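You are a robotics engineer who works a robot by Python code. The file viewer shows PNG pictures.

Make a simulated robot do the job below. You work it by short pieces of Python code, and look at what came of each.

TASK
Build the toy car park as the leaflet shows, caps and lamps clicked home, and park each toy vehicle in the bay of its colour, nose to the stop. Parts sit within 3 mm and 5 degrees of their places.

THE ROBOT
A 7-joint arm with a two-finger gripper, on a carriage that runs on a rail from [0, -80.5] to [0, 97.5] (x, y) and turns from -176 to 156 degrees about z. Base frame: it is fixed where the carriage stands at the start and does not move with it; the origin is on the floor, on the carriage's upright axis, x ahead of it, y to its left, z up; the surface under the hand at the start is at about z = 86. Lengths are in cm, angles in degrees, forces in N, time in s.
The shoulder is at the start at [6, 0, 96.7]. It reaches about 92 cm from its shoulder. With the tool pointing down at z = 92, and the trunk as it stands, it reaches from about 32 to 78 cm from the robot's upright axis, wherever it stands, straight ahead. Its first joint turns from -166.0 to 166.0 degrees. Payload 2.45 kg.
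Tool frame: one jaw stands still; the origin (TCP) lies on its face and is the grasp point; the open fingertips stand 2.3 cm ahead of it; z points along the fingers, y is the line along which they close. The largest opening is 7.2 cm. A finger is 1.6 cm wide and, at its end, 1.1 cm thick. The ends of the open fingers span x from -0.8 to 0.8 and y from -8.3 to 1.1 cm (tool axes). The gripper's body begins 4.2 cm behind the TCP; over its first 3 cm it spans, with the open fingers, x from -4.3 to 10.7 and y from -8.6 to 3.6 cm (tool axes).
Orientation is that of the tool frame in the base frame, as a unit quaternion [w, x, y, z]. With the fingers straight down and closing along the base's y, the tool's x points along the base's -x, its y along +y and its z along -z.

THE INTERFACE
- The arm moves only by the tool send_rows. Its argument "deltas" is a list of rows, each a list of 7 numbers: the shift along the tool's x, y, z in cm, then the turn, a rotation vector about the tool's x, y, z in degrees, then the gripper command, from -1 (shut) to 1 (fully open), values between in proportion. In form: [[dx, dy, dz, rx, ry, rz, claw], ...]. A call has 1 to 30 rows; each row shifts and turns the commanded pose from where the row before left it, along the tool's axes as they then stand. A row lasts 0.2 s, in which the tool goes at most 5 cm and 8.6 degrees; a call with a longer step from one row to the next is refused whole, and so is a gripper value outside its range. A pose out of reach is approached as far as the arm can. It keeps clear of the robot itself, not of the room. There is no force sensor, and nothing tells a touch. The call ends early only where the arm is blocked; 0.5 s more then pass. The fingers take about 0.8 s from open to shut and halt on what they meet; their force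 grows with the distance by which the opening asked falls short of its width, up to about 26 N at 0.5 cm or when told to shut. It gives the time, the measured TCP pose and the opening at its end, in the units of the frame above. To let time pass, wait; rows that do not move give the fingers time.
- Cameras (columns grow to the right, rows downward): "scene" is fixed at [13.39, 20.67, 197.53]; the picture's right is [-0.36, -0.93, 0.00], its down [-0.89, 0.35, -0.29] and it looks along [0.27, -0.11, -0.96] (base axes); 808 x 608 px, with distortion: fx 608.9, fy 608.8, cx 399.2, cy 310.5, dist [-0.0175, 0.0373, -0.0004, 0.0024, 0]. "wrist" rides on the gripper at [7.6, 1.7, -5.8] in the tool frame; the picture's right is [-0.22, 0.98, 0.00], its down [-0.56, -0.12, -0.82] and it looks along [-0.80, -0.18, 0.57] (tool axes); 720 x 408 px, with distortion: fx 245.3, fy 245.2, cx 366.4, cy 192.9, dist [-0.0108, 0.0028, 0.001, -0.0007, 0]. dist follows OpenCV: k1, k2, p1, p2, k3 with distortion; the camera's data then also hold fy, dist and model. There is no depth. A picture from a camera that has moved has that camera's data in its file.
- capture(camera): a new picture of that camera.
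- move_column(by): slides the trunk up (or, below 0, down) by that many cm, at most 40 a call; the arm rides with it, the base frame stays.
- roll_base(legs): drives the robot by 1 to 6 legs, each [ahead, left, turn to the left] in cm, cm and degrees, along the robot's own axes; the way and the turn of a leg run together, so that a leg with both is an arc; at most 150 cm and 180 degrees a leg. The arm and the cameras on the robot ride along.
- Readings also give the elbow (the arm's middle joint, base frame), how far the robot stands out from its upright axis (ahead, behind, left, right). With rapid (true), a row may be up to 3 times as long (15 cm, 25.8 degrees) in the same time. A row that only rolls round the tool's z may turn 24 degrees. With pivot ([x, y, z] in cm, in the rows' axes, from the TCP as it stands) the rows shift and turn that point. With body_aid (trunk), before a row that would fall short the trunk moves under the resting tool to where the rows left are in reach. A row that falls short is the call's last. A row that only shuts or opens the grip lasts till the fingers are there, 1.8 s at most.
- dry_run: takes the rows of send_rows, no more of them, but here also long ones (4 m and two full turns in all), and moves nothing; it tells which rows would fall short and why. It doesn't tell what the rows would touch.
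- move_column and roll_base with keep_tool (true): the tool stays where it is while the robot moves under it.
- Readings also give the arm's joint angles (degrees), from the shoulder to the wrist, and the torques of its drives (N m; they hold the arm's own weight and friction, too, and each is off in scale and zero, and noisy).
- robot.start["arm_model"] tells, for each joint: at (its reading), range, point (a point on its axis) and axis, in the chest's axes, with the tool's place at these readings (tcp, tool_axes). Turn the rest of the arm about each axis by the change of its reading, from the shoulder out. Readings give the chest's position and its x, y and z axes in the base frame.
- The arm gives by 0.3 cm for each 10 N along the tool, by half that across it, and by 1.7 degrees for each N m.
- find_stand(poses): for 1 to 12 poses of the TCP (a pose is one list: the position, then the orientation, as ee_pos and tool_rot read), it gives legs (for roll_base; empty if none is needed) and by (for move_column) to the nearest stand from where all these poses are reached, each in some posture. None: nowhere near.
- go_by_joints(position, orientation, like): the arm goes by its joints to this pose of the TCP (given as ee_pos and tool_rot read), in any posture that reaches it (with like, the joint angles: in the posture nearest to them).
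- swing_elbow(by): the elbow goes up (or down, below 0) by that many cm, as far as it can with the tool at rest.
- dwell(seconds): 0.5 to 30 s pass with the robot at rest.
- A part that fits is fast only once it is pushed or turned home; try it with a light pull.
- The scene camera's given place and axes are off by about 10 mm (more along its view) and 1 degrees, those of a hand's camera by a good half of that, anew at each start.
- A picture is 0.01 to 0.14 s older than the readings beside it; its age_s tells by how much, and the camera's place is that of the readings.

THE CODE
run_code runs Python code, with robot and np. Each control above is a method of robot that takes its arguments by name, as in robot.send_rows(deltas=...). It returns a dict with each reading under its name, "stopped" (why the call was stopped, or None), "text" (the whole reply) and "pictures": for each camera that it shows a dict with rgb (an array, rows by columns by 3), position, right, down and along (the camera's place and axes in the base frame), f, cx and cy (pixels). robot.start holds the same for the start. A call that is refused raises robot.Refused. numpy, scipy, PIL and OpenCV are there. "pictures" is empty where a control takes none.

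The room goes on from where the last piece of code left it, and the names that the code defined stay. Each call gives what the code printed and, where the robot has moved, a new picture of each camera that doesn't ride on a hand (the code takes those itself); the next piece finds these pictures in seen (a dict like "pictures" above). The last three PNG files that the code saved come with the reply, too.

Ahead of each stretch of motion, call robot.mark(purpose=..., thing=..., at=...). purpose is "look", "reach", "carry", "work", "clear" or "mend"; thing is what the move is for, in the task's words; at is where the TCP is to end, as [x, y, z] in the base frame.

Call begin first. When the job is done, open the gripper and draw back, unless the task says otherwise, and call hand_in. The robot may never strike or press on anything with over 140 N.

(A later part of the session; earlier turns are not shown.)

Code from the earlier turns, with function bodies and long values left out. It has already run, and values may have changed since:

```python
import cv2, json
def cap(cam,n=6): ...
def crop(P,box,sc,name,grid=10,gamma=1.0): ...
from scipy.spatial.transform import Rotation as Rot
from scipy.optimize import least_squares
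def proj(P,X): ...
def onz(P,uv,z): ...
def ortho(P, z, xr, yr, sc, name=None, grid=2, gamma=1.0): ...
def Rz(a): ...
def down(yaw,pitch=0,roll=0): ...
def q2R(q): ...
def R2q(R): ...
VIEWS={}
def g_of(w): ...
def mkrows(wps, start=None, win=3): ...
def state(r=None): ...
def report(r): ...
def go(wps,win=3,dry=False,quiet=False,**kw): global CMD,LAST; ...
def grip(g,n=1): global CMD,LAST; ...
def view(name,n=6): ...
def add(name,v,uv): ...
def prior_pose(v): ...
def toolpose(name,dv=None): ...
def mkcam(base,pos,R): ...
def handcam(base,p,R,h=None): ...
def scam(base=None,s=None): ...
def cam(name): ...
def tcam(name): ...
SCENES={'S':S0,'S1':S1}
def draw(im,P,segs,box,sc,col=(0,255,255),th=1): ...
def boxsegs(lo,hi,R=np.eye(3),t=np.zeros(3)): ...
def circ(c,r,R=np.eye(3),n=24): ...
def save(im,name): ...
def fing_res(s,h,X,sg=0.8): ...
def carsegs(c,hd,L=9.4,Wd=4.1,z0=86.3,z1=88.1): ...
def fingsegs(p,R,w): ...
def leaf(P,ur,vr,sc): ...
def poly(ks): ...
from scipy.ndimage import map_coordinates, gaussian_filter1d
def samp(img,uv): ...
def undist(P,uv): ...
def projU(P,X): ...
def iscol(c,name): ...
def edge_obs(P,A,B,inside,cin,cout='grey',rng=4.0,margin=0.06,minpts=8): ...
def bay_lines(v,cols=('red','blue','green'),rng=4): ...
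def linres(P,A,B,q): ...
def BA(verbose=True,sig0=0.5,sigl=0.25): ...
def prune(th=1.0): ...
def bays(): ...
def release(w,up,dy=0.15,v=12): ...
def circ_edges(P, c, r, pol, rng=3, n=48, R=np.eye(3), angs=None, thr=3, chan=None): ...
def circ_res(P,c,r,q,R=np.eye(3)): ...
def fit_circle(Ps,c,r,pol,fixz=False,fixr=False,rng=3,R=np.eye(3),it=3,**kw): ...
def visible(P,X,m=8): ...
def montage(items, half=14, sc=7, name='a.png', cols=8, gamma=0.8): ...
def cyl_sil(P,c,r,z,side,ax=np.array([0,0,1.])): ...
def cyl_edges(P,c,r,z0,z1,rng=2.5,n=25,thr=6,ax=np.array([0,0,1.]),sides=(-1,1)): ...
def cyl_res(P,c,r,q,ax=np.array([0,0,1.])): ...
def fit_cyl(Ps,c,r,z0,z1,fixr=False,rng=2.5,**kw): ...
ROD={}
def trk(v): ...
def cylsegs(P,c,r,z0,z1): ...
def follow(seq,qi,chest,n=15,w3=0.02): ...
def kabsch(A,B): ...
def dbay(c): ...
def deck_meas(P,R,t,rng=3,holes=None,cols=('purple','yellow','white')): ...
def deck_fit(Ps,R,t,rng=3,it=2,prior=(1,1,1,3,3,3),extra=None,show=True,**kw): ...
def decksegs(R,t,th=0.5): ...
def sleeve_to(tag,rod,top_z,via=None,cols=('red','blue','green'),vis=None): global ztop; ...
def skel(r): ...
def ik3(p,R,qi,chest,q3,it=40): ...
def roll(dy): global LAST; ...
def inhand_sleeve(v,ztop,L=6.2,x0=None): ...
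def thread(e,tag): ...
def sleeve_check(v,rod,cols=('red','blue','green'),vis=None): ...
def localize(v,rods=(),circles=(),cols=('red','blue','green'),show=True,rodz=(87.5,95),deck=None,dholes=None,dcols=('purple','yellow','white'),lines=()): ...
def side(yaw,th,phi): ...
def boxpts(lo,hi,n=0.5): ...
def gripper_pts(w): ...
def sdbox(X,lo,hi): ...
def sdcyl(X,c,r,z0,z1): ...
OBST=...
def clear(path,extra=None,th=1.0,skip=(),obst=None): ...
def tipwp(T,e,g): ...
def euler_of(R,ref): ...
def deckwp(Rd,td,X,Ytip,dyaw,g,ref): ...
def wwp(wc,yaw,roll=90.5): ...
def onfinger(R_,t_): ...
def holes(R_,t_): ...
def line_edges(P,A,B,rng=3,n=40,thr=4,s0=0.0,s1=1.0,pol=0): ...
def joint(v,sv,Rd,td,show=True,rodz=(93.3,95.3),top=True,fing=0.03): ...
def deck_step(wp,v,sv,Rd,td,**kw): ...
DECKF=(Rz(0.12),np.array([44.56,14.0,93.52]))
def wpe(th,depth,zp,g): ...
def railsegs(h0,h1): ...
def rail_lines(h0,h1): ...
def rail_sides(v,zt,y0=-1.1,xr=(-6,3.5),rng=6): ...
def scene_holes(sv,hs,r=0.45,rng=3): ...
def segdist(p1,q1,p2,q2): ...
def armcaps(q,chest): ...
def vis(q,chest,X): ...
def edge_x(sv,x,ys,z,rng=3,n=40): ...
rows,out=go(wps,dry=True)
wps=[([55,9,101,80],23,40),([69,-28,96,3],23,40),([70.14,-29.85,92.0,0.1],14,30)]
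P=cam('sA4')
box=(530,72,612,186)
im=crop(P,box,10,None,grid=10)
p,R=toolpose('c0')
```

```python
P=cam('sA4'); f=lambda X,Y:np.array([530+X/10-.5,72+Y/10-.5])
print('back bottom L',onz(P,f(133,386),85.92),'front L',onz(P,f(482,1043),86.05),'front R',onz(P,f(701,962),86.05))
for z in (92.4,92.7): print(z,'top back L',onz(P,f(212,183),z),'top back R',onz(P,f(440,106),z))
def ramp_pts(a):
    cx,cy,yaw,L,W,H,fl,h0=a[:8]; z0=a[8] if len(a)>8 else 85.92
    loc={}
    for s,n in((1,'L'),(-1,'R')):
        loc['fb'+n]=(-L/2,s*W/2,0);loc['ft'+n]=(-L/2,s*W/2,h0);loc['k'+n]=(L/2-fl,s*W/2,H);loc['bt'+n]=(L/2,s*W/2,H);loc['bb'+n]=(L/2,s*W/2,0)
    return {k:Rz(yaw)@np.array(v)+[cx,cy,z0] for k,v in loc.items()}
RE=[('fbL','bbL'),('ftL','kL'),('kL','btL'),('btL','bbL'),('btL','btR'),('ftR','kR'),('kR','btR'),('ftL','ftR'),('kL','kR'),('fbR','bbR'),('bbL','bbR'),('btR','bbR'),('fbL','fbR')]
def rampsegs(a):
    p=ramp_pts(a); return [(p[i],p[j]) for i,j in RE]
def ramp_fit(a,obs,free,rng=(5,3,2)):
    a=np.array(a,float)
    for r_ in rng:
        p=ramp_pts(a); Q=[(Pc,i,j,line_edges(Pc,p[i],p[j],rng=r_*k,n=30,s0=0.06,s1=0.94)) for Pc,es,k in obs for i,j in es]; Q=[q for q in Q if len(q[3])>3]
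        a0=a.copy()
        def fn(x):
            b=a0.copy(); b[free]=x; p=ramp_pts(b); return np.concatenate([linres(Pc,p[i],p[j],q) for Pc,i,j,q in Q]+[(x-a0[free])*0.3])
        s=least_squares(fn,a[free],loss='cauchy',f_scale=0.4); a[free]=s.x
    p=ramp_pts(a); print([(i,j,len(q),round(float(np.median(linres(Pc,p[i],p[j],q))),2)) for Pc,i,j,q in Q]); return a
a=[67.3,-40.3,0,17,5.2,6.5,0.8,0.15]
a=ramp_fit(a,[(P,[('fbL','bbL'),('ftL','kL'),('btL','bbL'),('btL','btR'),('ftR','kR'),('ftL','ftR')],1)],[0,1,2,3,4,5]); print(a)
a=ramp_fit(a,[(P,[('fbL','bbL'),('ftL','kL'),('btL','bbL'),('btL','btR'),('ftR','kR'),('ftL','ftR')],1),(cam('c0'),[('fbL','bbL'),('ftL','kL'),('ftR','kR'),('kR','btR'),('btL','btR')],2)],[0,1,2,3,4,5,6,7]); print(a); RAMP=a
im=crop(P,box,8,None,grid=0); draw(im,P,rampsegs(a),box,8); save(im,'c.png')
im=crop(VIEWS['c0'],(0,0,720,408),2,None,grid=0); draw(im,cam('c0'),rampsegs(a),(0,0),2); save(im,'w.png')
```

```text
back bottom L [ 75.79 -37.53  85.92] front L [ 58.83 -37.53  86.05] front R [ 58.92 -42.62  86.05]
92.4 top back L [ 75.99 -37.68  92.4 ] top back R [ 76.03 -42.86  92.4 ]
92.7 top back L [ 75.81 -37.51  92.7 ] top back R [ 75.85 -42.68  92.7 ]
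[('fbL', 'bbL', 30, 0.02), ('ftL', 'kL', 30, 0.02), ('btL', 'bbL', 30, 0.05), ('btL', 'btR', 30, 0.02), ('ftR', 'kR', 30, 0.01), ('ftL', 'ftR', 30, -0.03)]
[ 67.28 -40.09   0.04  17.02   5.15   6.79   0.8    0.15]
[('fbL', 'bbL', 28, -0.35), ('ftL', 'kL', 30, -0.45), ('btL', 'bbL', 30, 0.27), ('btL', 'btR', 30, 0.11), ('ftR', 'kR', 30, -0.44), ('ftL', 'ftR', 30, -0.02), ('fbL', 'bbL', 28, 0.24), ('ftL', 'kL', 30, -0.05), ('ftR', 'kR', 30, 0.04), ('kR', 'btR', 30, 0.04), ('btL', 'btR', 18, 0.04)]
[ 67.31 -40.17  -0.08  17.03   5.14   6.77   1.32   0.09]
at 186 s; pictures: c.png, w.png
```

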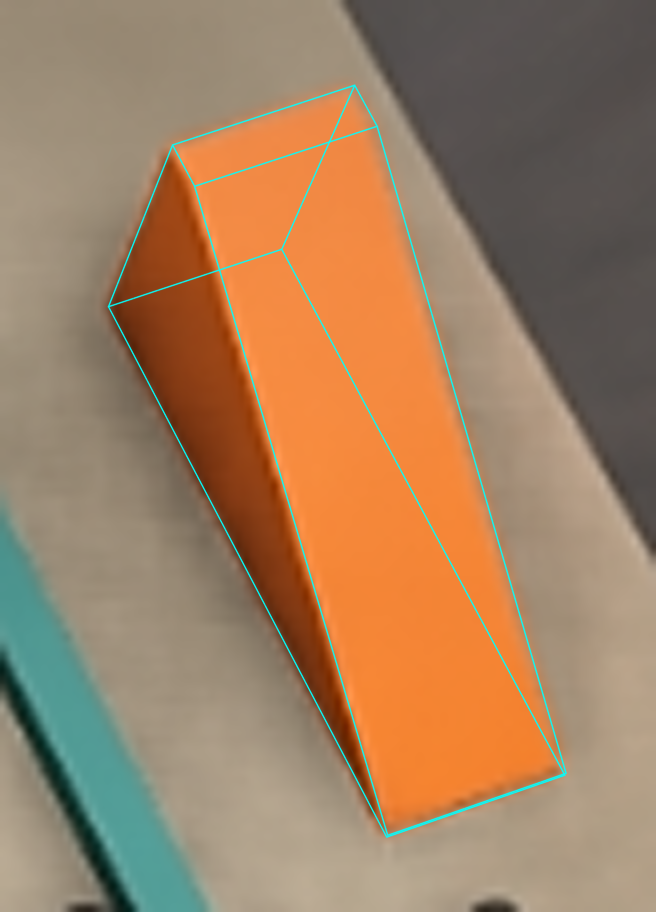

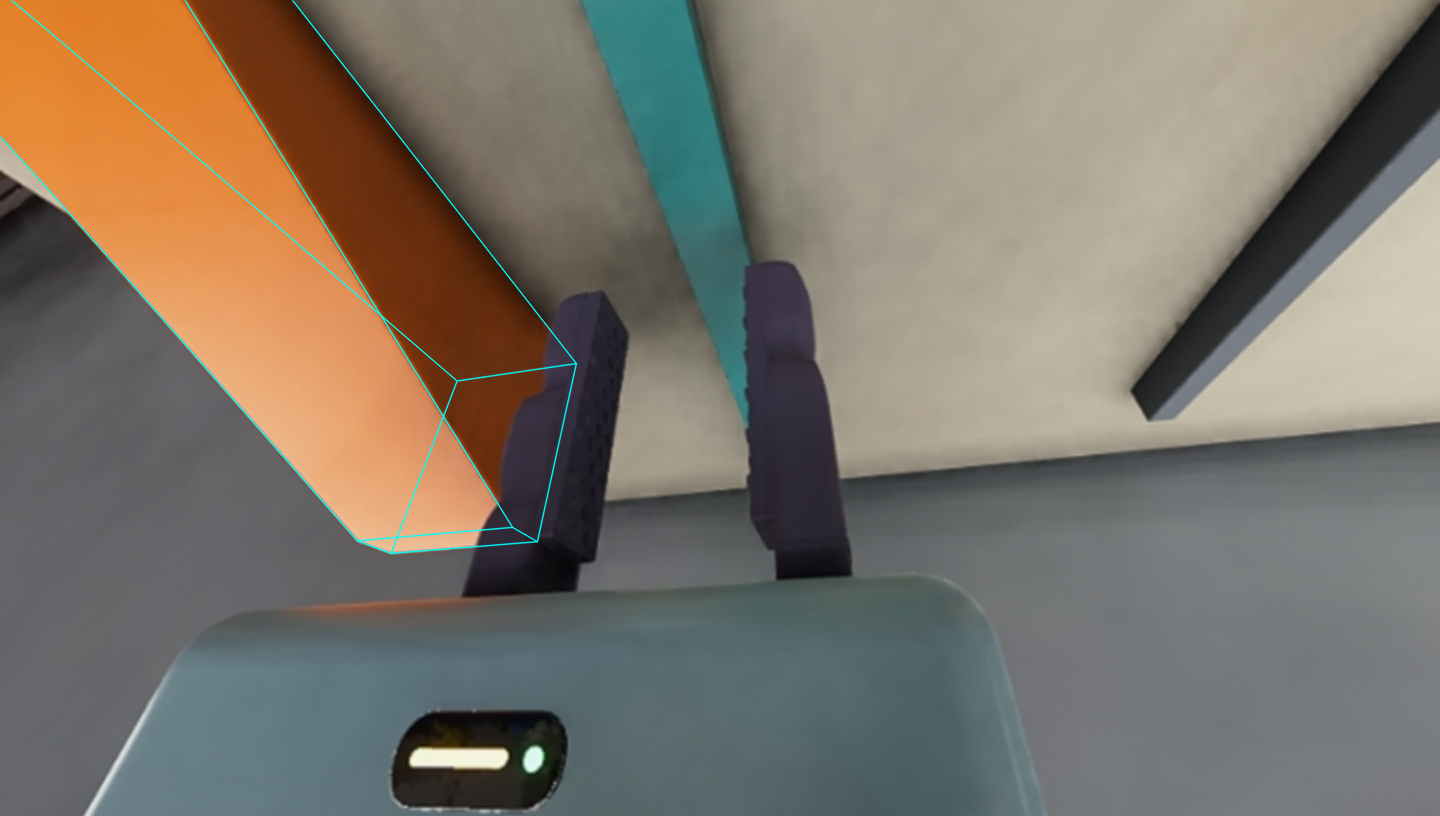

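```python
go([([69.5,-29.82,90.3,0.15],8,20),([69.5,-29.84,88.62],6)],win=2)
view('c1'); p,R=toolpose('c1'); print(p, rail_sides('c1',p[2]-87.12,-1.0))
grip(-1)
view('c2'); SCENES['sB1']=cap('scene',10); p,R=toolpose('c2'); print(p, rail_sides('c2',p[2]-87.12,-0.85))
hs=scene_holes('sB1',[np.array([55.63,-30.9,87.12]),np.array([84.6,-30.8,87.12])])
HIN=[R.T@(h-p) for h in hs]; print(HIN)
save(cv2.resize(VIEWS['c2']['rgb'],None,fx=2,fy=2,interpolation=cv2.INTER_CUBIC),'w.png')
```

```text
t 186.9 pos [ 69.42 -29.95  88.55] err [-0.08 -0.11 -0.07] roterr [0.34 0.   0.08] w 3.0 stopped None 
  q [17.8, 53.6, 8.0, 63.5, -27.9, 74.9, -31.2] tau [-0.85, -25.7, 0.38, -8.31, -0.28, 0.0, 0.07]
[ 69.43 -29.92  88.56] [(np.float64(-1.923), np.float64(0.22), 137), (np.float64(-0.179), np.float64(0.64), 54)]
t 187.6 pos [ 69.42 -29.94  88.55] err [-0.08 -0.1  -0.07] roterr [0.34 0.   0.08] w 1.69 stopped None 
  q [17.8, 53.5, 8.0, 63.6, -27.9, 74.9, -31.2] tau [-0.47, -26.34, 0.51, -7.88, -0.16, -0.21, 0.01]
[ 69.43 -29.91  88.56] [(np.float64(-1.748), np.float64(0.2), 117), (np.float64(-0.004), np.float64(0.62), 41)]
  hole [ 55.66 -30.75  87.12] [(48, 0.13)]
  hole [ 84.59 -30.65  87.12] [(48, 0.11)]
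[array([13.77, -0.81,  1.43]), array([-15.16,  -0.79,   1.44])]
at 188 s; pictures: scene, w.png
```

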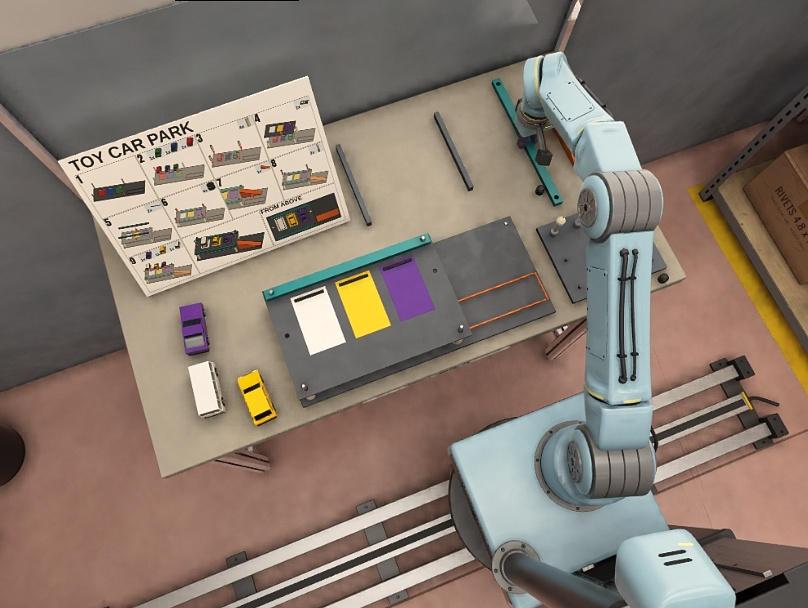

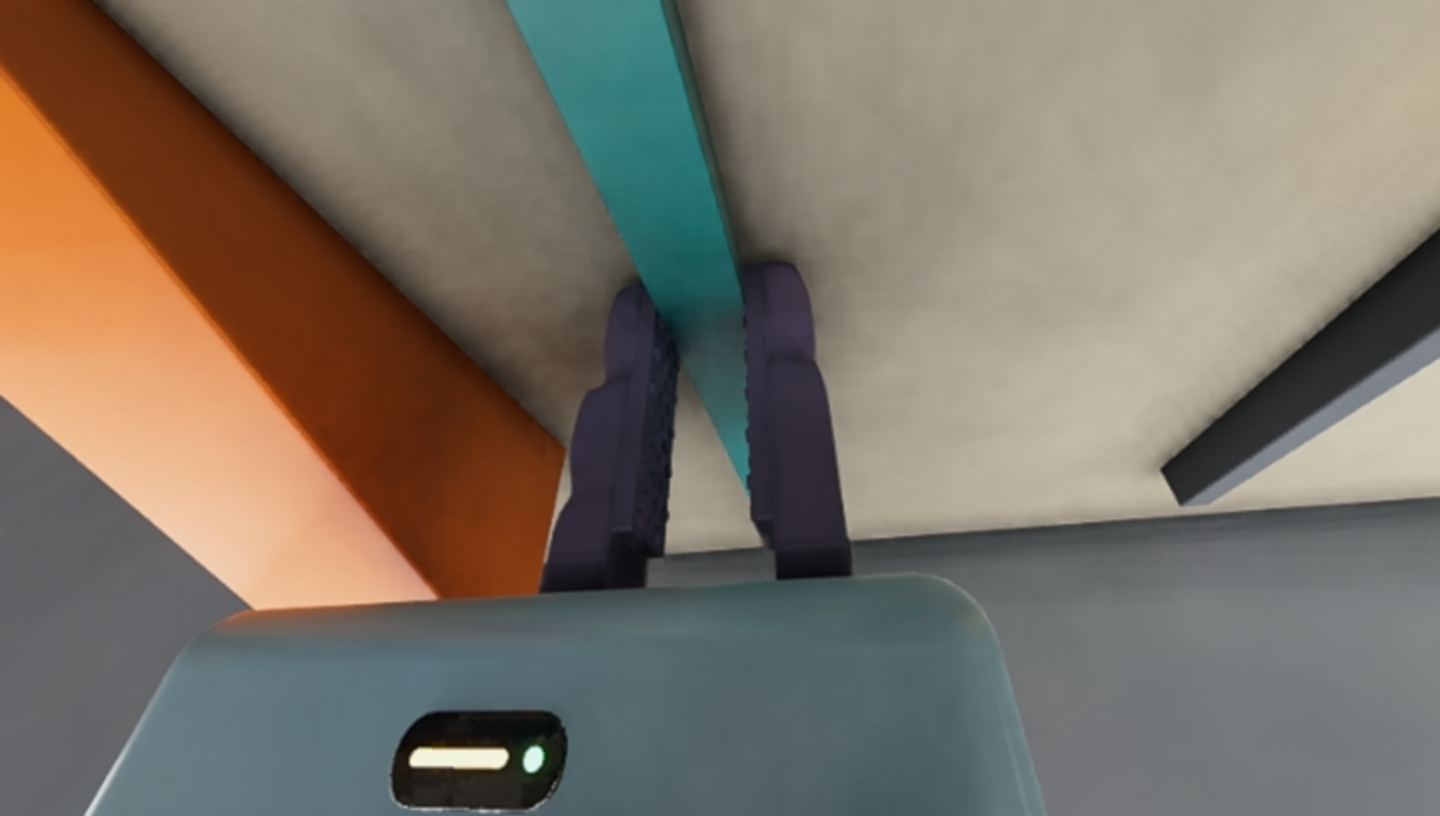

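```python
RAILP={'rail':np.array([[x,y,z] for x in np.linspace(-16.7,15.3,33) for y in (-1.75,0.05) for z in (1.44,2.64)])}
wps=[([None,None,92.5],10),([66,-26,98.5,12],18,40),([48,-6,101,66],22,40),([35.2,12.6,100.6,90],22,40),([34.70,13.42,99.2,90.15],8,20)]
rows,out=go(wps,dry=True)
clear(out[3:],RAILP,th=2.0)
robot.mark(purpose='carry',thing='second teal rail onto the near rods',at=[34.72,13.3,96.16])
go(wps)
SCENES['sB2']=cap('scene',10); view('c3')
save(cv2.resize(VIEWS['c3']['rgb'],None,fx=2,fy=2,interpolation=cv2.INTER_CUBIC),'w.png')
save(ortho(cam('sB2'),97.75,(31,40),(-3,31),36,None,grid=1),'o.png')
```

```text
20 rows every row is in reach
{('rail', 'rods'): (np.float64(1.02), 16)}
t 192.0 pos [34.67 13.32 99.24] err [-0.03 -0.1   0.04] roterr [ 0.08 -0.08 -0.15] w 1.69 stopped None 
  q [-10.4, 15.5, 39.5, 118.0, -28.7, 59.1, -48.8] tau [-0.74, -11.82, 1.05, -7.13, -0.19, -0.18, 0.02]
at 192 s; pictures: scene, w.png, o.png
```

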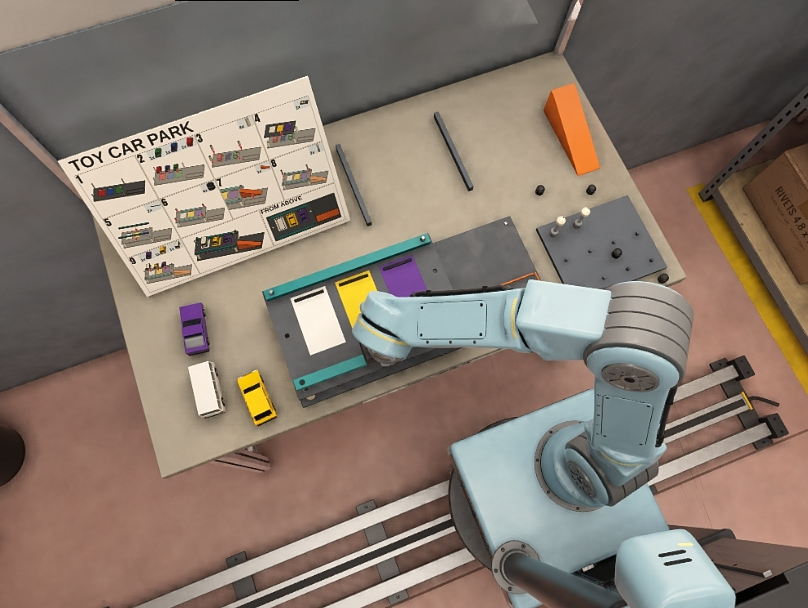

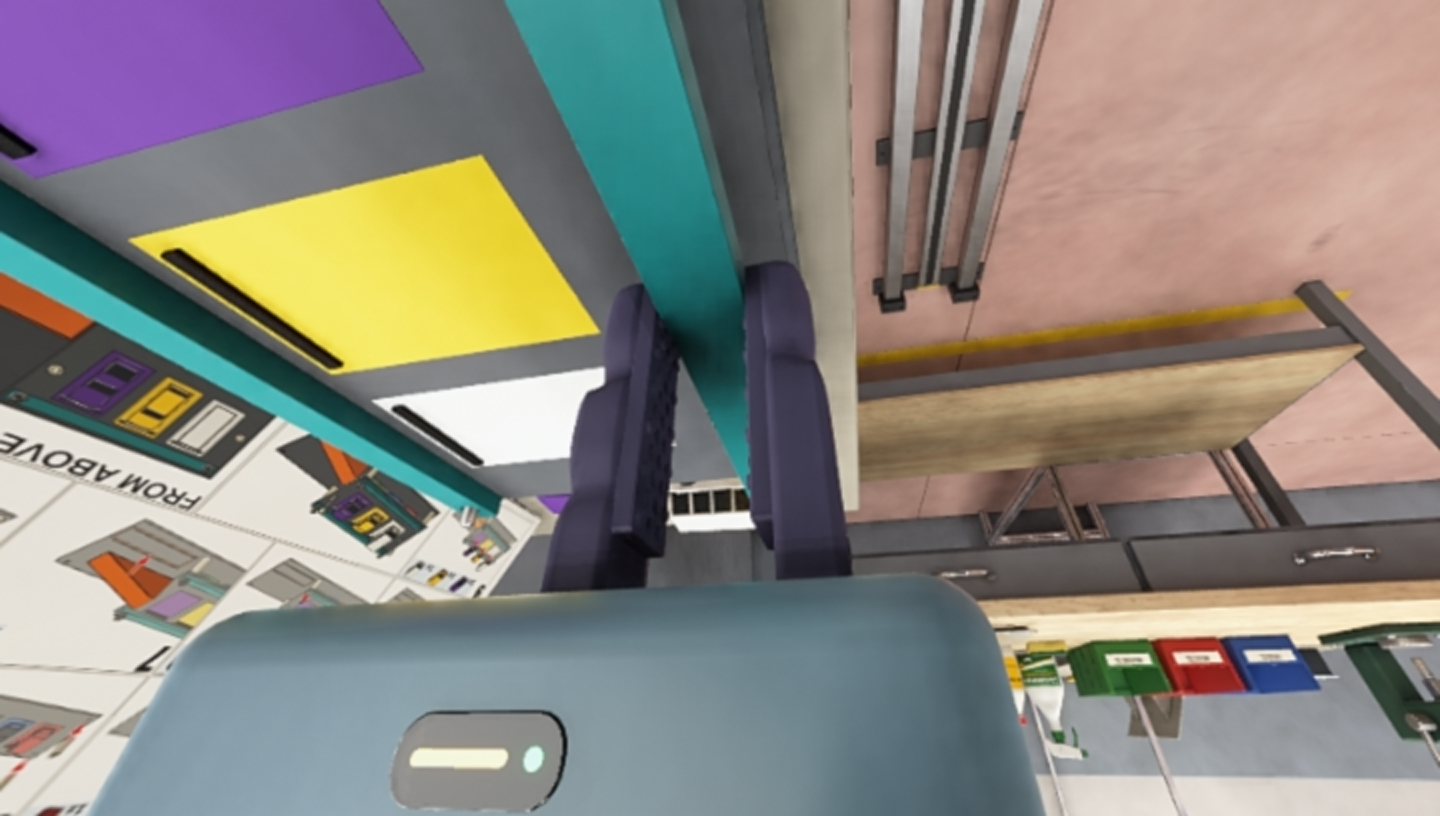

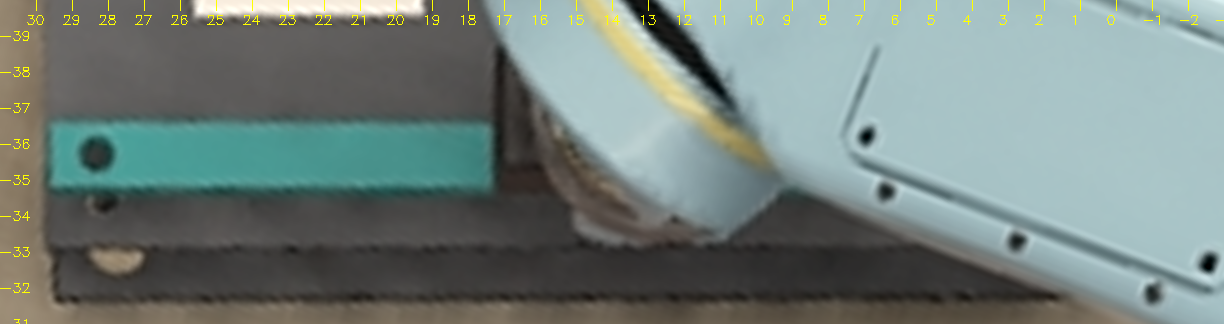

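```python
def railcheck(v,sv,xc,zt):
    p,R=localize(v,rods=(),cols=(),deck=DECKF,dholes=[],dcols=('purple','yellow','white'))
    print(p,Rot.from_matrix(R@down(90).T).as_rotvec(degrees=True))
    hs=[p+R@h for h in HIN]; print(hs)
    scene_holes(sv,hs[1:]); z=(hs[0][2]+hs[1][2])/2
    print('far top edge'); edge_x(sv,xc+0.9,[(18,24),(24,29.3)],z,rng=2)
    print('near top edge'); edge_x(sv,xc-0.9,[(18,24),(24,27.5)],z,rng=1.2)
    print(rail_sides(v,zt,-0.85))
railcheck('c3','sB2',35.7,1.44)
print('deck near edge'); edge_x('sB1',34.06,[(0.5,9),(9,18),(18,27)],93.52,rng=1.5)
ims=[]
for k in ('NL','NR'):
    P=cam('sB1'); u=proj(P,[*ROD[k],95]).astype(int); box=(u[0]-12,u[1]-12,u[0]+12,u[1]+12)
    im=crop(P,box,24,None,grid=0); draw(im,P,circ(np.array([*ROD[k],95.65]),0.3)+circ(np.array([*ROD[k],93.52]),0.39),box,24); ims.append(im)
save(np.hstack(ims),'c.png')
```

```text
c3 lines 8 rods [] circ [] dv [ 0.07 -0.14  0.    0.07  0.14  0.04] sd [0.02 0.02 0.03 0.09 0.13 0.07] track [ 0.16 -0.16  0.01] [ 0.14  0.07 -0.17] rms 1.31
[34.86 13.26 99.21] [ 0.14  0.06 -0.02]
[array([35.66, -0.51, 97.75]), array([35.66, 28.42, 97.81])]
  hole [35.7  28.3  97.81] [(48, 0.21)]
far top edge
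   seg (18, 24) 40 x med 36.572 sd 0.016
   seg (24, 29.3) 36 x med 36.584 sd 0.02
  x at14 36.559 yaw -0.11
near top edge
   seg (18, 24) 40 x med 34.797 sd 0.019
   seg (24, 27.5) 40 x med 34.8 sd 0.018
  x at14 34.791 yaw -0.04
[(np.float64(-1.75), np.float64(-0.06), 121), (np.float64(0.005), np.float64(0.27), 29)]
deck near edge
   seg (0.5, 9) 40 x med 34.025 sd 0.05
   seg (9, 18) 40 x med 34.014 sd 0.024
   seg (18, 27) 40 x med 33.985 sd 0.024
  x at14 34.01 yaw 0.14
at 192 s; pictures: c.png
```

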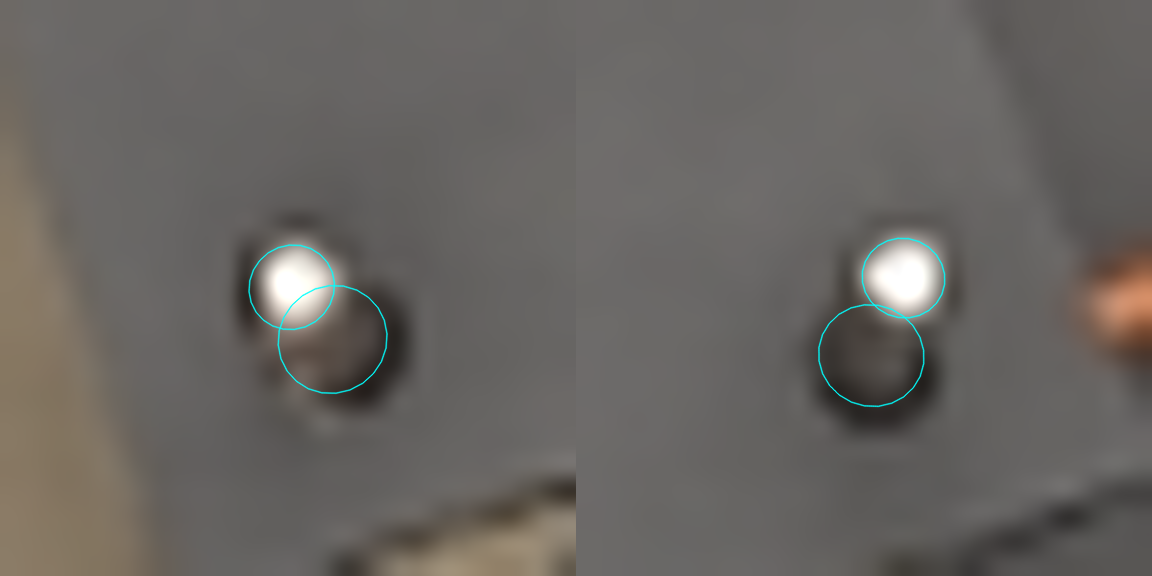

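```python
go([([34.59,13.58,98.55,90.38],2,10,0.5)],win=2)
SCENES['sB3']=cap('scene',10); view('c4')
railcheck('c4','sB3',35.57,1.44)
```

```text
t 193.1 pos [34.68 13.43 98.55] err [ 0.09 -0.15  0.  ] roterr [ 0.   -0.16  0.11] w 1.69 stopped None 
  q [-10.8, 16.1, 39.5, 118.7, -28.9, 57.8, -48.1] tau [-0.32, -11.98, 1.29, -7.07, -0.19, -0.2, 0.02]
c4 lines 8 rods [] circ [] dv [ 0.   -0.08  0.05  0.03  0.01 -0.04] sd [0.02 0.02 0.03 0.08 0.08 0.07] track [ 0.08 -0.24  0.  ] [ 0.06 -0.09  0.02] rms 1.18
[34.67 13.34 98.55] [ 0.06 -0.09  0.4 ]
[array([35.58, -0.43, 97.11]), array([35.36, 28.5 , 97.13])]
  hole [35.39 28.4  97.13] [(40, 0.22)]
far top edge
   seg (18, 24) 40 x med 36.336 sd 0.02
   seg (24, 29.3) 40 x med 36.295 sd 0.021
  x at14 36.383 yaw 0.4
near top edge
   seg (18, 24) 40 x med 34.553 sd 0.026
   seg (24, 27.5) 36 x med 34.517 sd 0.016
  x at14 34.603 yaw 0.41
[(np.float64(-1.751), np.float64(-0.07), 115), (np.float64(0.008), np.float64(0.16), 36)]
at 193 s; pictures: scene
```

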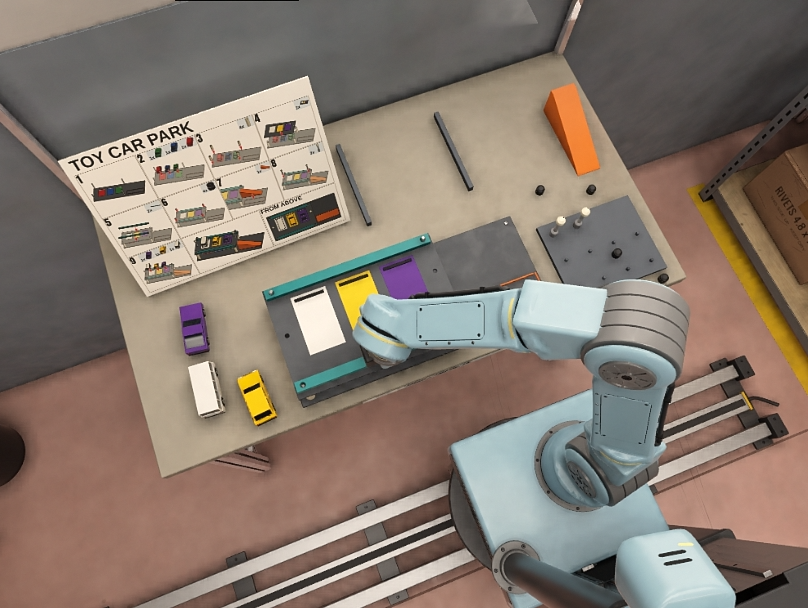

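```python
go([([34.66,13.65,98.48,90.12],2,10,0.4),([None,None,97.8],1.5)],win=2)
SCENES['sB4']=cap('scene',10); view('c5')
railcheck('c5','sB4',35.57,1.44)
save(ortho(cam('sB4'),96.4,(31,40),(-3,31),36,None,grid=1),'o.png')
```

```text
t 194.6 pos [34.71 13.39 97.82] err [ 0.05 -0.26  0.02] roterr [-0.08  0.08 -0.04] w 1.69 stopped None 
  q [-11.6, 17.0, 39.0, 119.2, -29.3, 56.5, -46.2] tau [-0.9, -12.4, 1.29, -6.67, -0.19, -0.24, 0.04]
c5 lines 8 rods [] circ [] dv [-0.06 -0.1   0.01  0.04 -0.02 -0.1 ] sd [0.02 0.02 0.03 0.08 0.08 0.07] track [ 0.04 -0.17  0.01] [ 0.01  0.01 -0.22] rms 0.85
[34.7  13.48 97.81] [ 0.01  0.01 -0.1 ]
[array([35.48, -0.29, 96.38]), array([35.51, 28.63, 96.38])]
  hole [35.59 28.53 96.38] [(35, 0.11)]
far top edge
   seg (18, 24) 40 x med 36.433 sd 0.018
   seg (24, 29.3) 36 x med 36.443 sd 0.017
  x at14 36.421 yaw -0.12
near top edge
   seg (18, 24) 40 x med 34.641 sd 0.026
   seg (24, 27.5) 40 x med 34.657 sd 0.018
  x at14 34.625 yaw -0.16
[(np.float64(-1.751), np.float64(-0.07), 122), None]
at 195 s; pictures: scene, o.png
```

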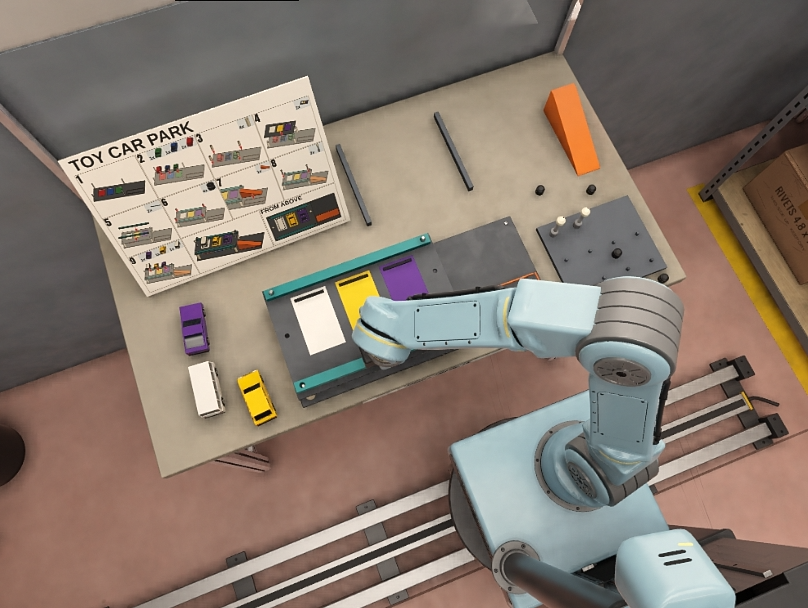

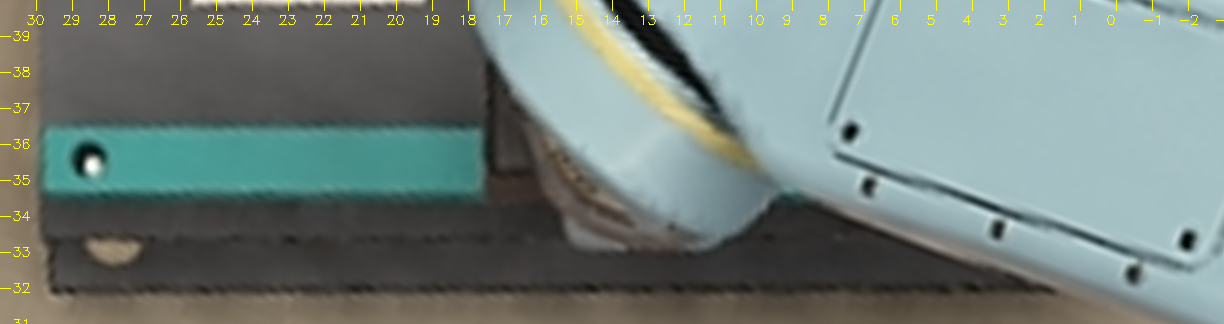

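```python
go([([34.68,13.62,97.4,90.28],2,10),([None,None,96.16],3)],win=2)
SCENES['sB5']=cap('scene',10); view('c6')
railcheck('c6','sB5',35.57,1.44)
save(ortho(cam('sB5'),94.72,(31,40),(-3,31),36,None,grid=1),'o.png')
```

```text
t 195.9 pos [34.71 13.39 96.16] err [ 0.03 -0.23 -0.  ] roterr [-0.08 -0.08 -0.28] w 1.69 stopped None 
  q [-10.6, 18.9, 40.3, 120.6, -31.3, 53.6, -42.8] tau [-1.5, -13.13, 1.82, -7.06, -0.16, -0.1, 0.02]
c6 lines 8 rods [] circ [] dv [ 0.04 -0.09 -0.    0.04  0.01 -0.07] sd [0.02 0.02 0.03 0.07 0.07 0.07] track [ 0.06 -0.26  0.02] [ 0.03 -0.03 -0.42] rms 0.83
[34.74 13.36 96.18] [ 0.03 -0.03 -0.14]
[array([35.52, -0.41, 94.74]), array([35.57, 28.51, 94.75])]
  hole [35.55 28.36 94.75] [(33, 0.13)]
far top edge
   seg (18, 24) 40 x med 36.471 sd 0.017
   seg (24, 29.3) 37 x med 36.473 sd 0.056
  x at14 36.458 yaw -0.09
near top edge
   seg (18, 24) 40 x med 34.689 sd 0.017
   seg (24, 27.5) 40 x med 34.706 sd 0.018
  x at14 34.663 yaw -0.21
[(np.float64(-1.751), np.float64(-0.12), 118), (np.float64(0.021), np.float64(0.07), 30)]
at 196 s; pictures: scene, o.png
```

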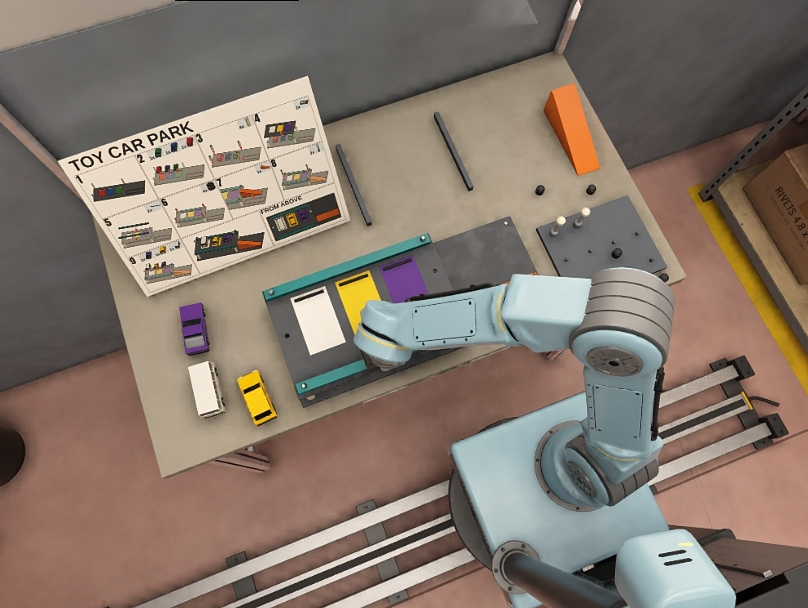

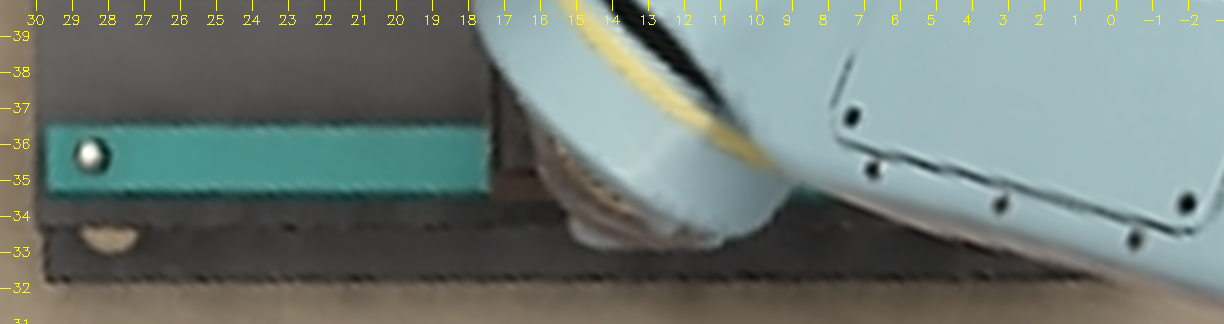

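```python
CAPS={'H':np.array([40.3,-36.3,86.74]),'C':np.array([32.6,-43.4,85.92]),'R':np.array([55,-38.6,85.92]),'M':np.array([58.5,-28.6,85.92])}
ims=[]
P=cam('sA4')
for k,c in CAPS.items():
    u=proj(P,c+[0,0,.7]).round().astype(int); box=(u[0]-12,u[1]-12,u[0]+12,u[1]+12)
    im=crop(P,box,14,None,grid=0,gamma=0.6); draw(im,P,circ(c,0.9)+circ(c+[0,0,1.5],0.9),box,14); ims.append(im)
save(np.hstack(ims),'c.png')
best=[]
for v in VIEWS:
    try: Pv=cam(v)
    except Exception: continue
    for k,c in CAPS.items():
        u=proj(Pv,c+[0,0,.7]); d=np.linalg.norm(Pv['position']-c); cz=(c-Pv['position'])@Pv['along']
        if 15<u[0]<705 and 15<u[1]<280 and cz/d>0.5 and d<30: best.append((round(d,1),v,k,u.round()))
best.sort(key=lambda x:x[0]); print(best)
ims=[]
for d,v,k,u in best[:8]:
    Pv=cam(v); u=u.astype(int); x0=int(np.clip(u[0]-35,0,650)); y0=int(np.clip(u[1]-35,0,338)); box=(x0,y0,x0+70,y0+70); im=crop(Pv,box,5,None,grid=0,gamma=0.6); cv2.putText(im,v+k,(5,20),0,0.7,(255,255,0),2); ims.append(im)
while len(ims)<8: ims.append(ims[0]*0)
save(np.vstack([np.hstack(ims[:4]),np.hstack(ims[4:])]),'w.png')
```

```text
[(np.float64(13.6), 'u2', 'H', array([539.,  29.])), (np.float64(21.8), 't2', 'H', array([160., 192.])), (np.float64(23.6), 'u2', 'R', array([450., 210.])), (np.float64(23.7), 't0', 'H', array([183., 150.])), (np.float64(25.9), 'u0', 'R', array([441., 178.])), (np.float64(29.6), 'u2', 'M', array([557., 216.]))]
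at 196 s; pictures: c.png, w.png
```

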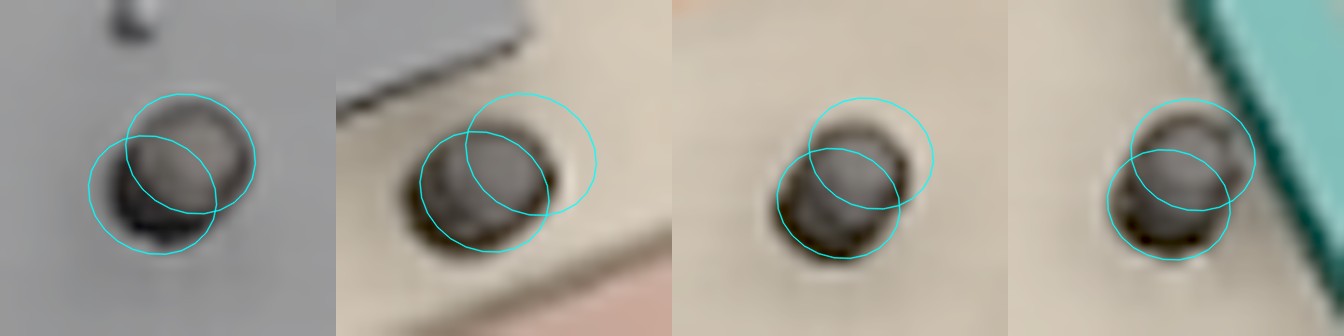

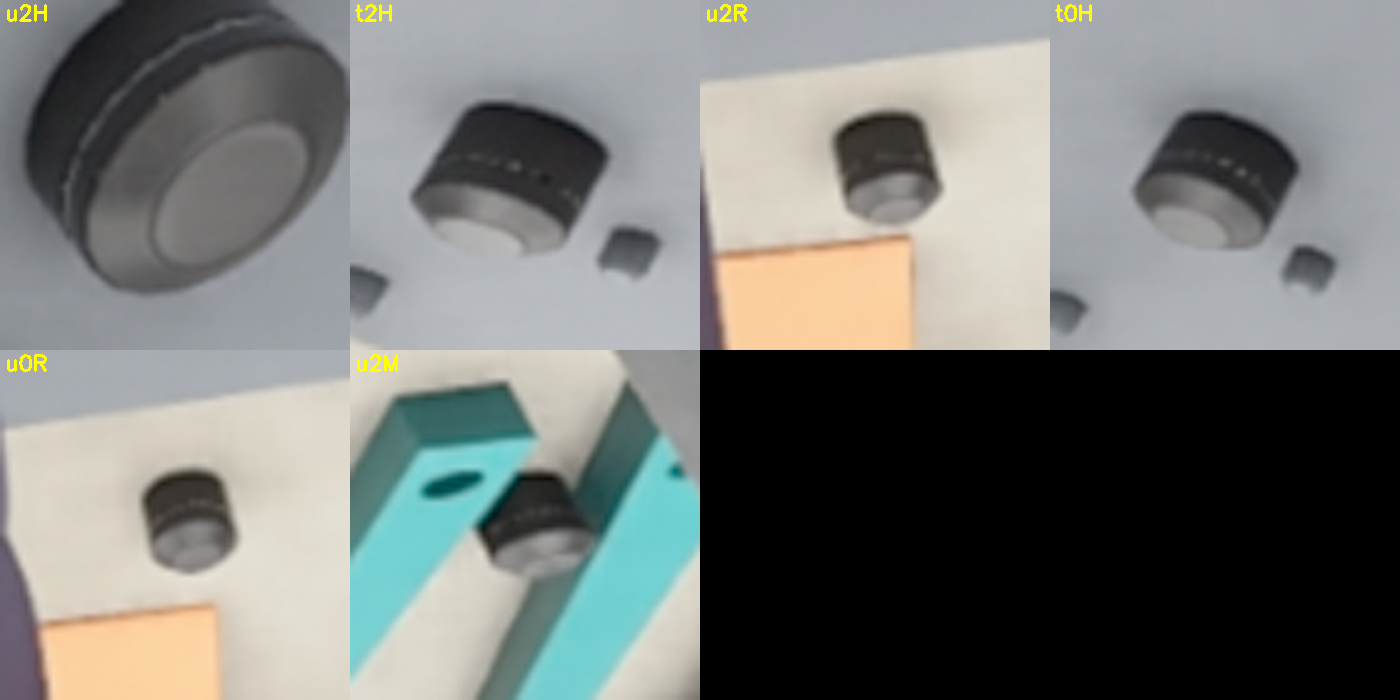

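```python
TH=np.linspace(0,2*np.pi,90,endpoint=False)
def revpts(c,prof,R=np.eye(3)):
    return np.concatenate([np.c_[r*np.cos(TH),r*np.sin(TH),np.full(len(TH),z)] for r,z in prof])@R.T+c
def sil_edges(P,X,rng,n=60,pol=1,thr=3,keep=None):
    uv=proj(P,X); h=cv2.convexHull(uv.astype(np.float32))[:,0,:].astype(float); cen=h.mean(0); h=np.r_[h,h[:1]]
    d=np.r_[0,np.cumsum(np.linalg.norm(np.diff(h,axis=0),axis=1))]; ss=np.linspace(0,d[-1],n,endpoint=False)
    f=lambda s:np.c_[np.interp(s%d[-1],d,h[:,0]),np.interp(s%d[-1],d,h[:,1])]
    U=f(ss); t=f(ss+0.3)-f(ss-0.3); t/=np.linalg.norm(t,axis=1)[:,None]; N=np.c_[-t[:,1],t[:,0]]; N*=np.sign(((U-cen)*N).sum(1))[:,None]
    ds=np.arange(-rng-1,rng+1.01,.25); img=P['f32']; H,W=img.shape[:2]; Q=[];NN=[]
    for u,m in zip(U,N):
        if not(4<u[0]<W-5 and 4<u[1]<H-5): continue
        if keep is not None and not keep(u,m): continue
        pr=samp(img,u+ds[:,None]*m); dg=gaussian_filter1d(pr,2.0,axis=0,order=1)*4; g=np.linalg.norm(dg,axis=1) if pol==0 else pol*dg.sum(1)/1.73; i=4+np.argmax(g[4:-4])
        if g[i]<thr or i in(4,len(ds)-5): continue
        den=g[i-1]-2*g[i]+g[i+1]; o=0.5*(g[i-1]-g[i+1])/den if den<0 else 0; Q.append(u+(ds[i]+.25*o)*m); NN.append(m)
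    return np.array(Q).reshape(-1,2),np.array(NN).reshape(-1,2)
def sil_res(P,X,Q,N):
    if len(Q)==0: return np.zeros(0)
    return (Q*N).sum(1)-(N@proj(P,X).T).max(1)
def sil_fit(model,x0,Ps,rngs=(4,2,1.5),prior=0.1,pol=1,keep=None,show=True):
    x=np.array(x0,float); x0=x.copy()
    for rng in rngs:
        E=[sil_edges(P,model(x),rng,pol=pol,keep=keep) for P in Ps]
        s=least_squares(lambda x:np.concatenate([sil_res(P,model(x),*e) for P,e in zip(Ps,E)]+[(x-x0)*prior]),x,loss='cauchy',f_scale=0.3,diff_step=None,x_scale=0.1); x=s.x
    if show: print(' ',x.round(3),[(len(e[0]),round(float(np.median(np.abs(sil_res(P,model(x),*e)))),2) if len(e[0]) else None) for P,e in zip(Ps,E)])
    return x
def capprof(s): return [(s[0],0),(s[0],s[1]),(s[2],s[3])]
x=sil_fit(lambda x:revpts(np.r_[x[:2],86.74],capprof(x[2:])),[40.35,-36.4,0.85,1.1,0.45,1.4],[cam(v) for v in('u2','t2','t0','sA4')],rngs=(6,4,2,1.5))
CS=x[2:]; CAPS['H']=np.r_[x[:2],86.74]
for k,x0 in (('C',[32.45,-43.1]),('R',[54.95,-38.5]),('M',[58.5,-28.6])):
    y=sil_fit(lambda x:revpts(np.r_[x,85.92],capprof(CS)),x0,[cam('sB5' if k!='C' else 'sA4')],rngs=(2.5,1.5,1.5)); CAPS[k]=np.r_[y,85.92]
sil_fit(lambda x:revpts(np.r_[x,86.74],capprof(CS)),CAPS['H'][:2],[cam('sB5')],rngs=(2.5,1.5,1.5))
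sil_fit(lambda x:revpts(np.r_[x,85.92],capprof(CS)),CAPS['R'][:2],[cam('u2'),cam('u0')],rngs=(2.5,1.5,1.5))
def capsegs(c,R=np.eye(3)):
    X=revpts(c,capprof(CS),R).reshape(3,-1,3)[:,::3]; return [(a[i],a[(i+1)%len(a)]) for a in X for i in range(len(a))]
ims=[]
for v in ('u2','t2','t0'):
    Pv=cam(v); u=proj(Pv,CAPS['H']+[0,0,.7]).astype(int); x0=int(np.clip(u[0]-45,0,630)); y0=int(np.clip(u[1]-45,0,318)); box=(x0,y0,x0+90,y0+90); im=crop(Pv,box,5,None,grid=0,gamma=0.6); draw(im,Pv,capsegs(CAPS['H']),box,5); ims.append(im)
save(np.hstack(ims),'w.png'); print(CAPS)
```

```text
[ 40.25 -36.39   0.8    1.48   0.45   1.4 ] [(36, 0.34), (42, 0.61), (55, 0.71), (60, 0.2)]
  [ 32.52 -42.92] [(60, 0.1)]
  [ 54.85 -38.33] [(60, 0.08)]
  [ 58.43 -28.5 ] [(60, 0.11)]
  [ 40.28 -36.43] [(60, 0.14)]
  [ 54.77 -38.45] [(57, 0.24), (60, 0.48)]
{'H': array([ 40.25, -36.39,  86.74]), 'C': array([ 32.52, -42.92,  85.92]), 'R': array([ 54.85, -38.33,  85.92]), 'M': array([ 58.43, -28.5 ,  85.92])}
at 196 s; pictures: w.png
```

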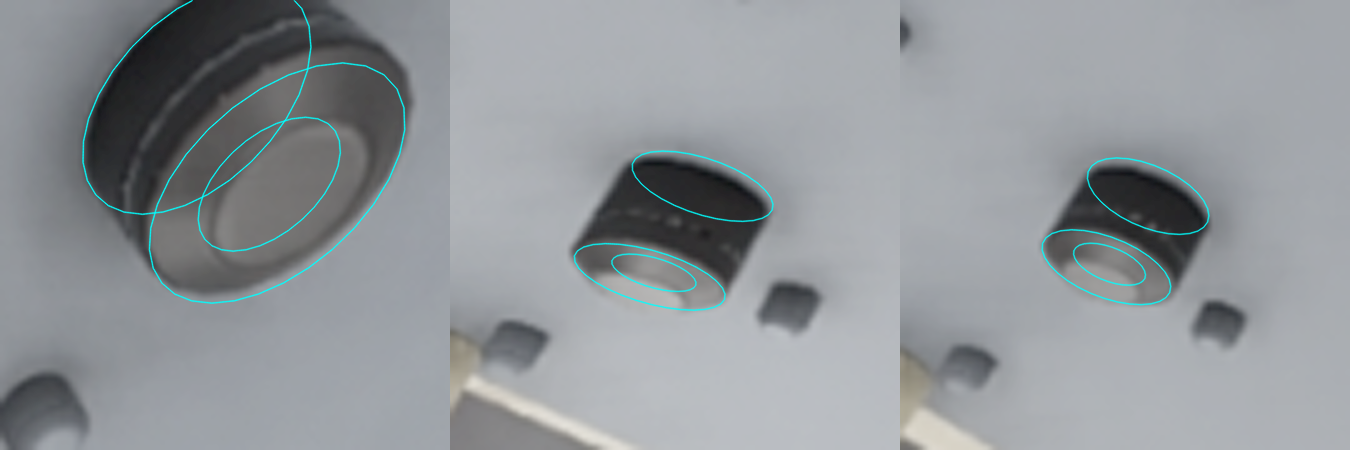

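```python
x=sil_fit(lambda x:revpts(x[:3],capprof(x[3:])),[40.3,-36.4,86.78,0.8,1.2,0.45,1.55],[cam(v) for v in('u2','t2','t0','sA4')],rngs=(3,2,1.5,1.5),prior=0.5)
CS=x[3:]; CAPS['H']=x[:3]
ims=[]
for v in ('u2','t2','t0'):
    Pv=cam(v); u=proj(Pv,CAPS['H']+[0,0,.7]).astype(int); x0=int(np.clip(u[0]-45,0,630)); y0=int(np.clip(u[1]-45,0,318)); box=(x0,y0,x0+90,y0+90); im=crop(Pv,box,5,None,grid=0,gamma=0.6); draw(im,Pv,capsegs(CAPS['H']),box,5); ims.append(im)
save(np.hstack(ims),'w.png')
for k,x0 in (('C',[32.45,-43.1]),('R',[54.95,-38.5]),('M',[58.5,-28.6])):
    y=sil_fit(lambda x:revpts(np.r_[x,85.92],capprof(CS)),x0,[cam('sB5' if k!='C' else 'sA4')],rngs=(2.5,1.5,1.5)); CAPS[k]=np.r_[y,85.92]
print(CAPS)
```

```text
[ 40.21 -36.37  86.9    0.84   1.22   0.5    1.62] [(46, 0.27), (57, 0.18), (60, 0.48), (60, 0.21)]
  [ 32.55 -42.99] [(60, 0.07)]
  [ 54.9 -38.4] [(60, 0.09)]
  [ 58.49 -28.56] [(60, 0.11)]
{'H': array([ 40.21, -36.37,  86.9 ]), 'C': array([ 32.55, -43.  ,  85.92]), 'R': array([ 54.9 , -38.4 ,  85.92]), 'M': array([ 58.49, -28.56,  85.92])}
at 196 s; pictures: w.png
```

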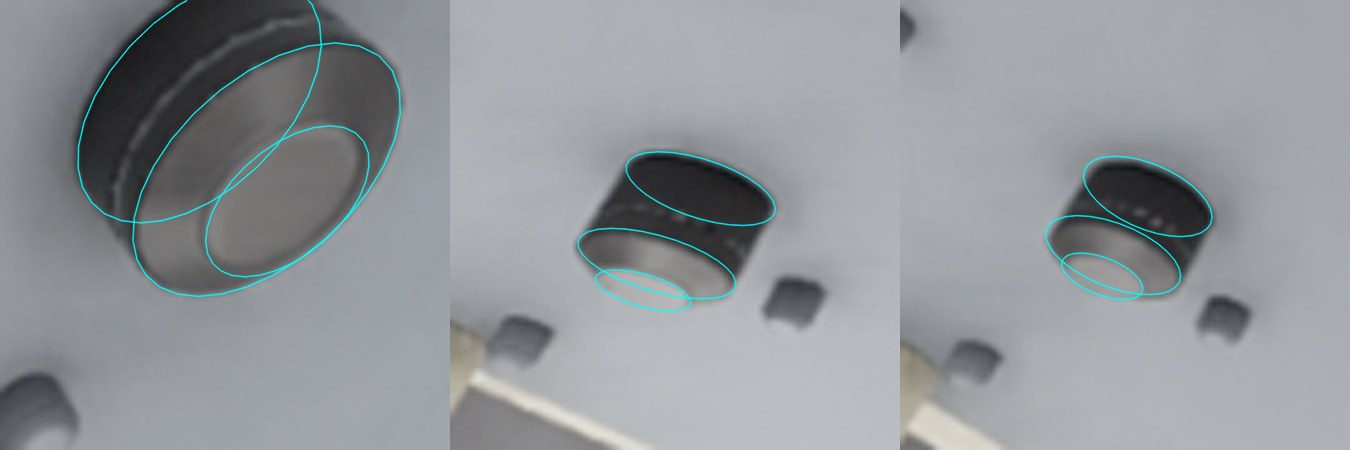

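```python
def boxd(lo,hi):
    lo=np.array(lo,float);hi=np.array(hi,float)
    return lambda X:np.linalg.norm(np.maximum(np.maximum(lo-X,X-hi),0),axis=1)
OBST['railF']=boxd((52.65,-1.8,93.5),(54.45,29.8,94.72)); OBST['railN']=boxd((34.65,-1.8,93.5),(36.45,29.8,94.72))
OBST['ramp']=lambda X:np.maximum(boxd((58.8,-42.75,85.9),(75.85,-37.55,92.72))(X),((X[:,2]-86.05)-(X[:,0]-58.8)*0.424)*0.92)
robot.mark(purpose='clear',thing='second teal rail',at=[34.55,13.6,99.5])
go(release(3.0,3.4,dy=0.15),win=2)
robot.mark(purpose='reach',thing='first black cap',at=[40.21,-35.3,89.25])
wps=[([35.5,8,100.5,80],23,40),([39.5,-24,99,15],23,40),([40.2,-34.5,94,0],20,40),([40.21,-35.15,91.3,0],10,30)]
rows,out=go(wps,dry=True); clear(out,th=1.5)
go(wps)
SCENES['sC0']=cap('scene',8); view('k0')
save(cv2.resize(VIEWS['k0']['rgb'],None,fx=2,fy=2,interpolation=cv2.INTER_CUBIC),'w.png')
save(ortho(cam('sC0'),94.72,(32,58),(-3,31),30,None,grid=2),'o.png')
```

```text
t 197.8 pos [34.47 13.54 99.6 ] err [-0.06 -0.08  0.04] roterr [-0.08 -0.08  0.21] w 2.99 stopped None 
  q [-8.8, 15.6, 42.0, 117.9, -29.5, 59.9, -48.4] tau [-0.17, -11.88, 1.59, -6.94, -0.12, -0.05, -0.02]
16 rows every row is in reach
{('ffinger', 'capH'): (np.float64(0.63), 15), ('mfinger', 'capH'): (np.float64(1.08), 15)}
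t 201.4 pos [ 40.2  -35.28  91.2 ] err [-0.01 -0.13 -0.1 ] roterr [-0.11  0.    0.  ] w 2.99 stopped None 
  q [34.3, 20.9, 3.2, 123.1, -13.1, 42.0, -40.6] tau [-1.01, -15.14, -0.34, -5.71, -0.17, -0.23, 0.04]
at 201 s; pictures: scene, w.png, o.png
```

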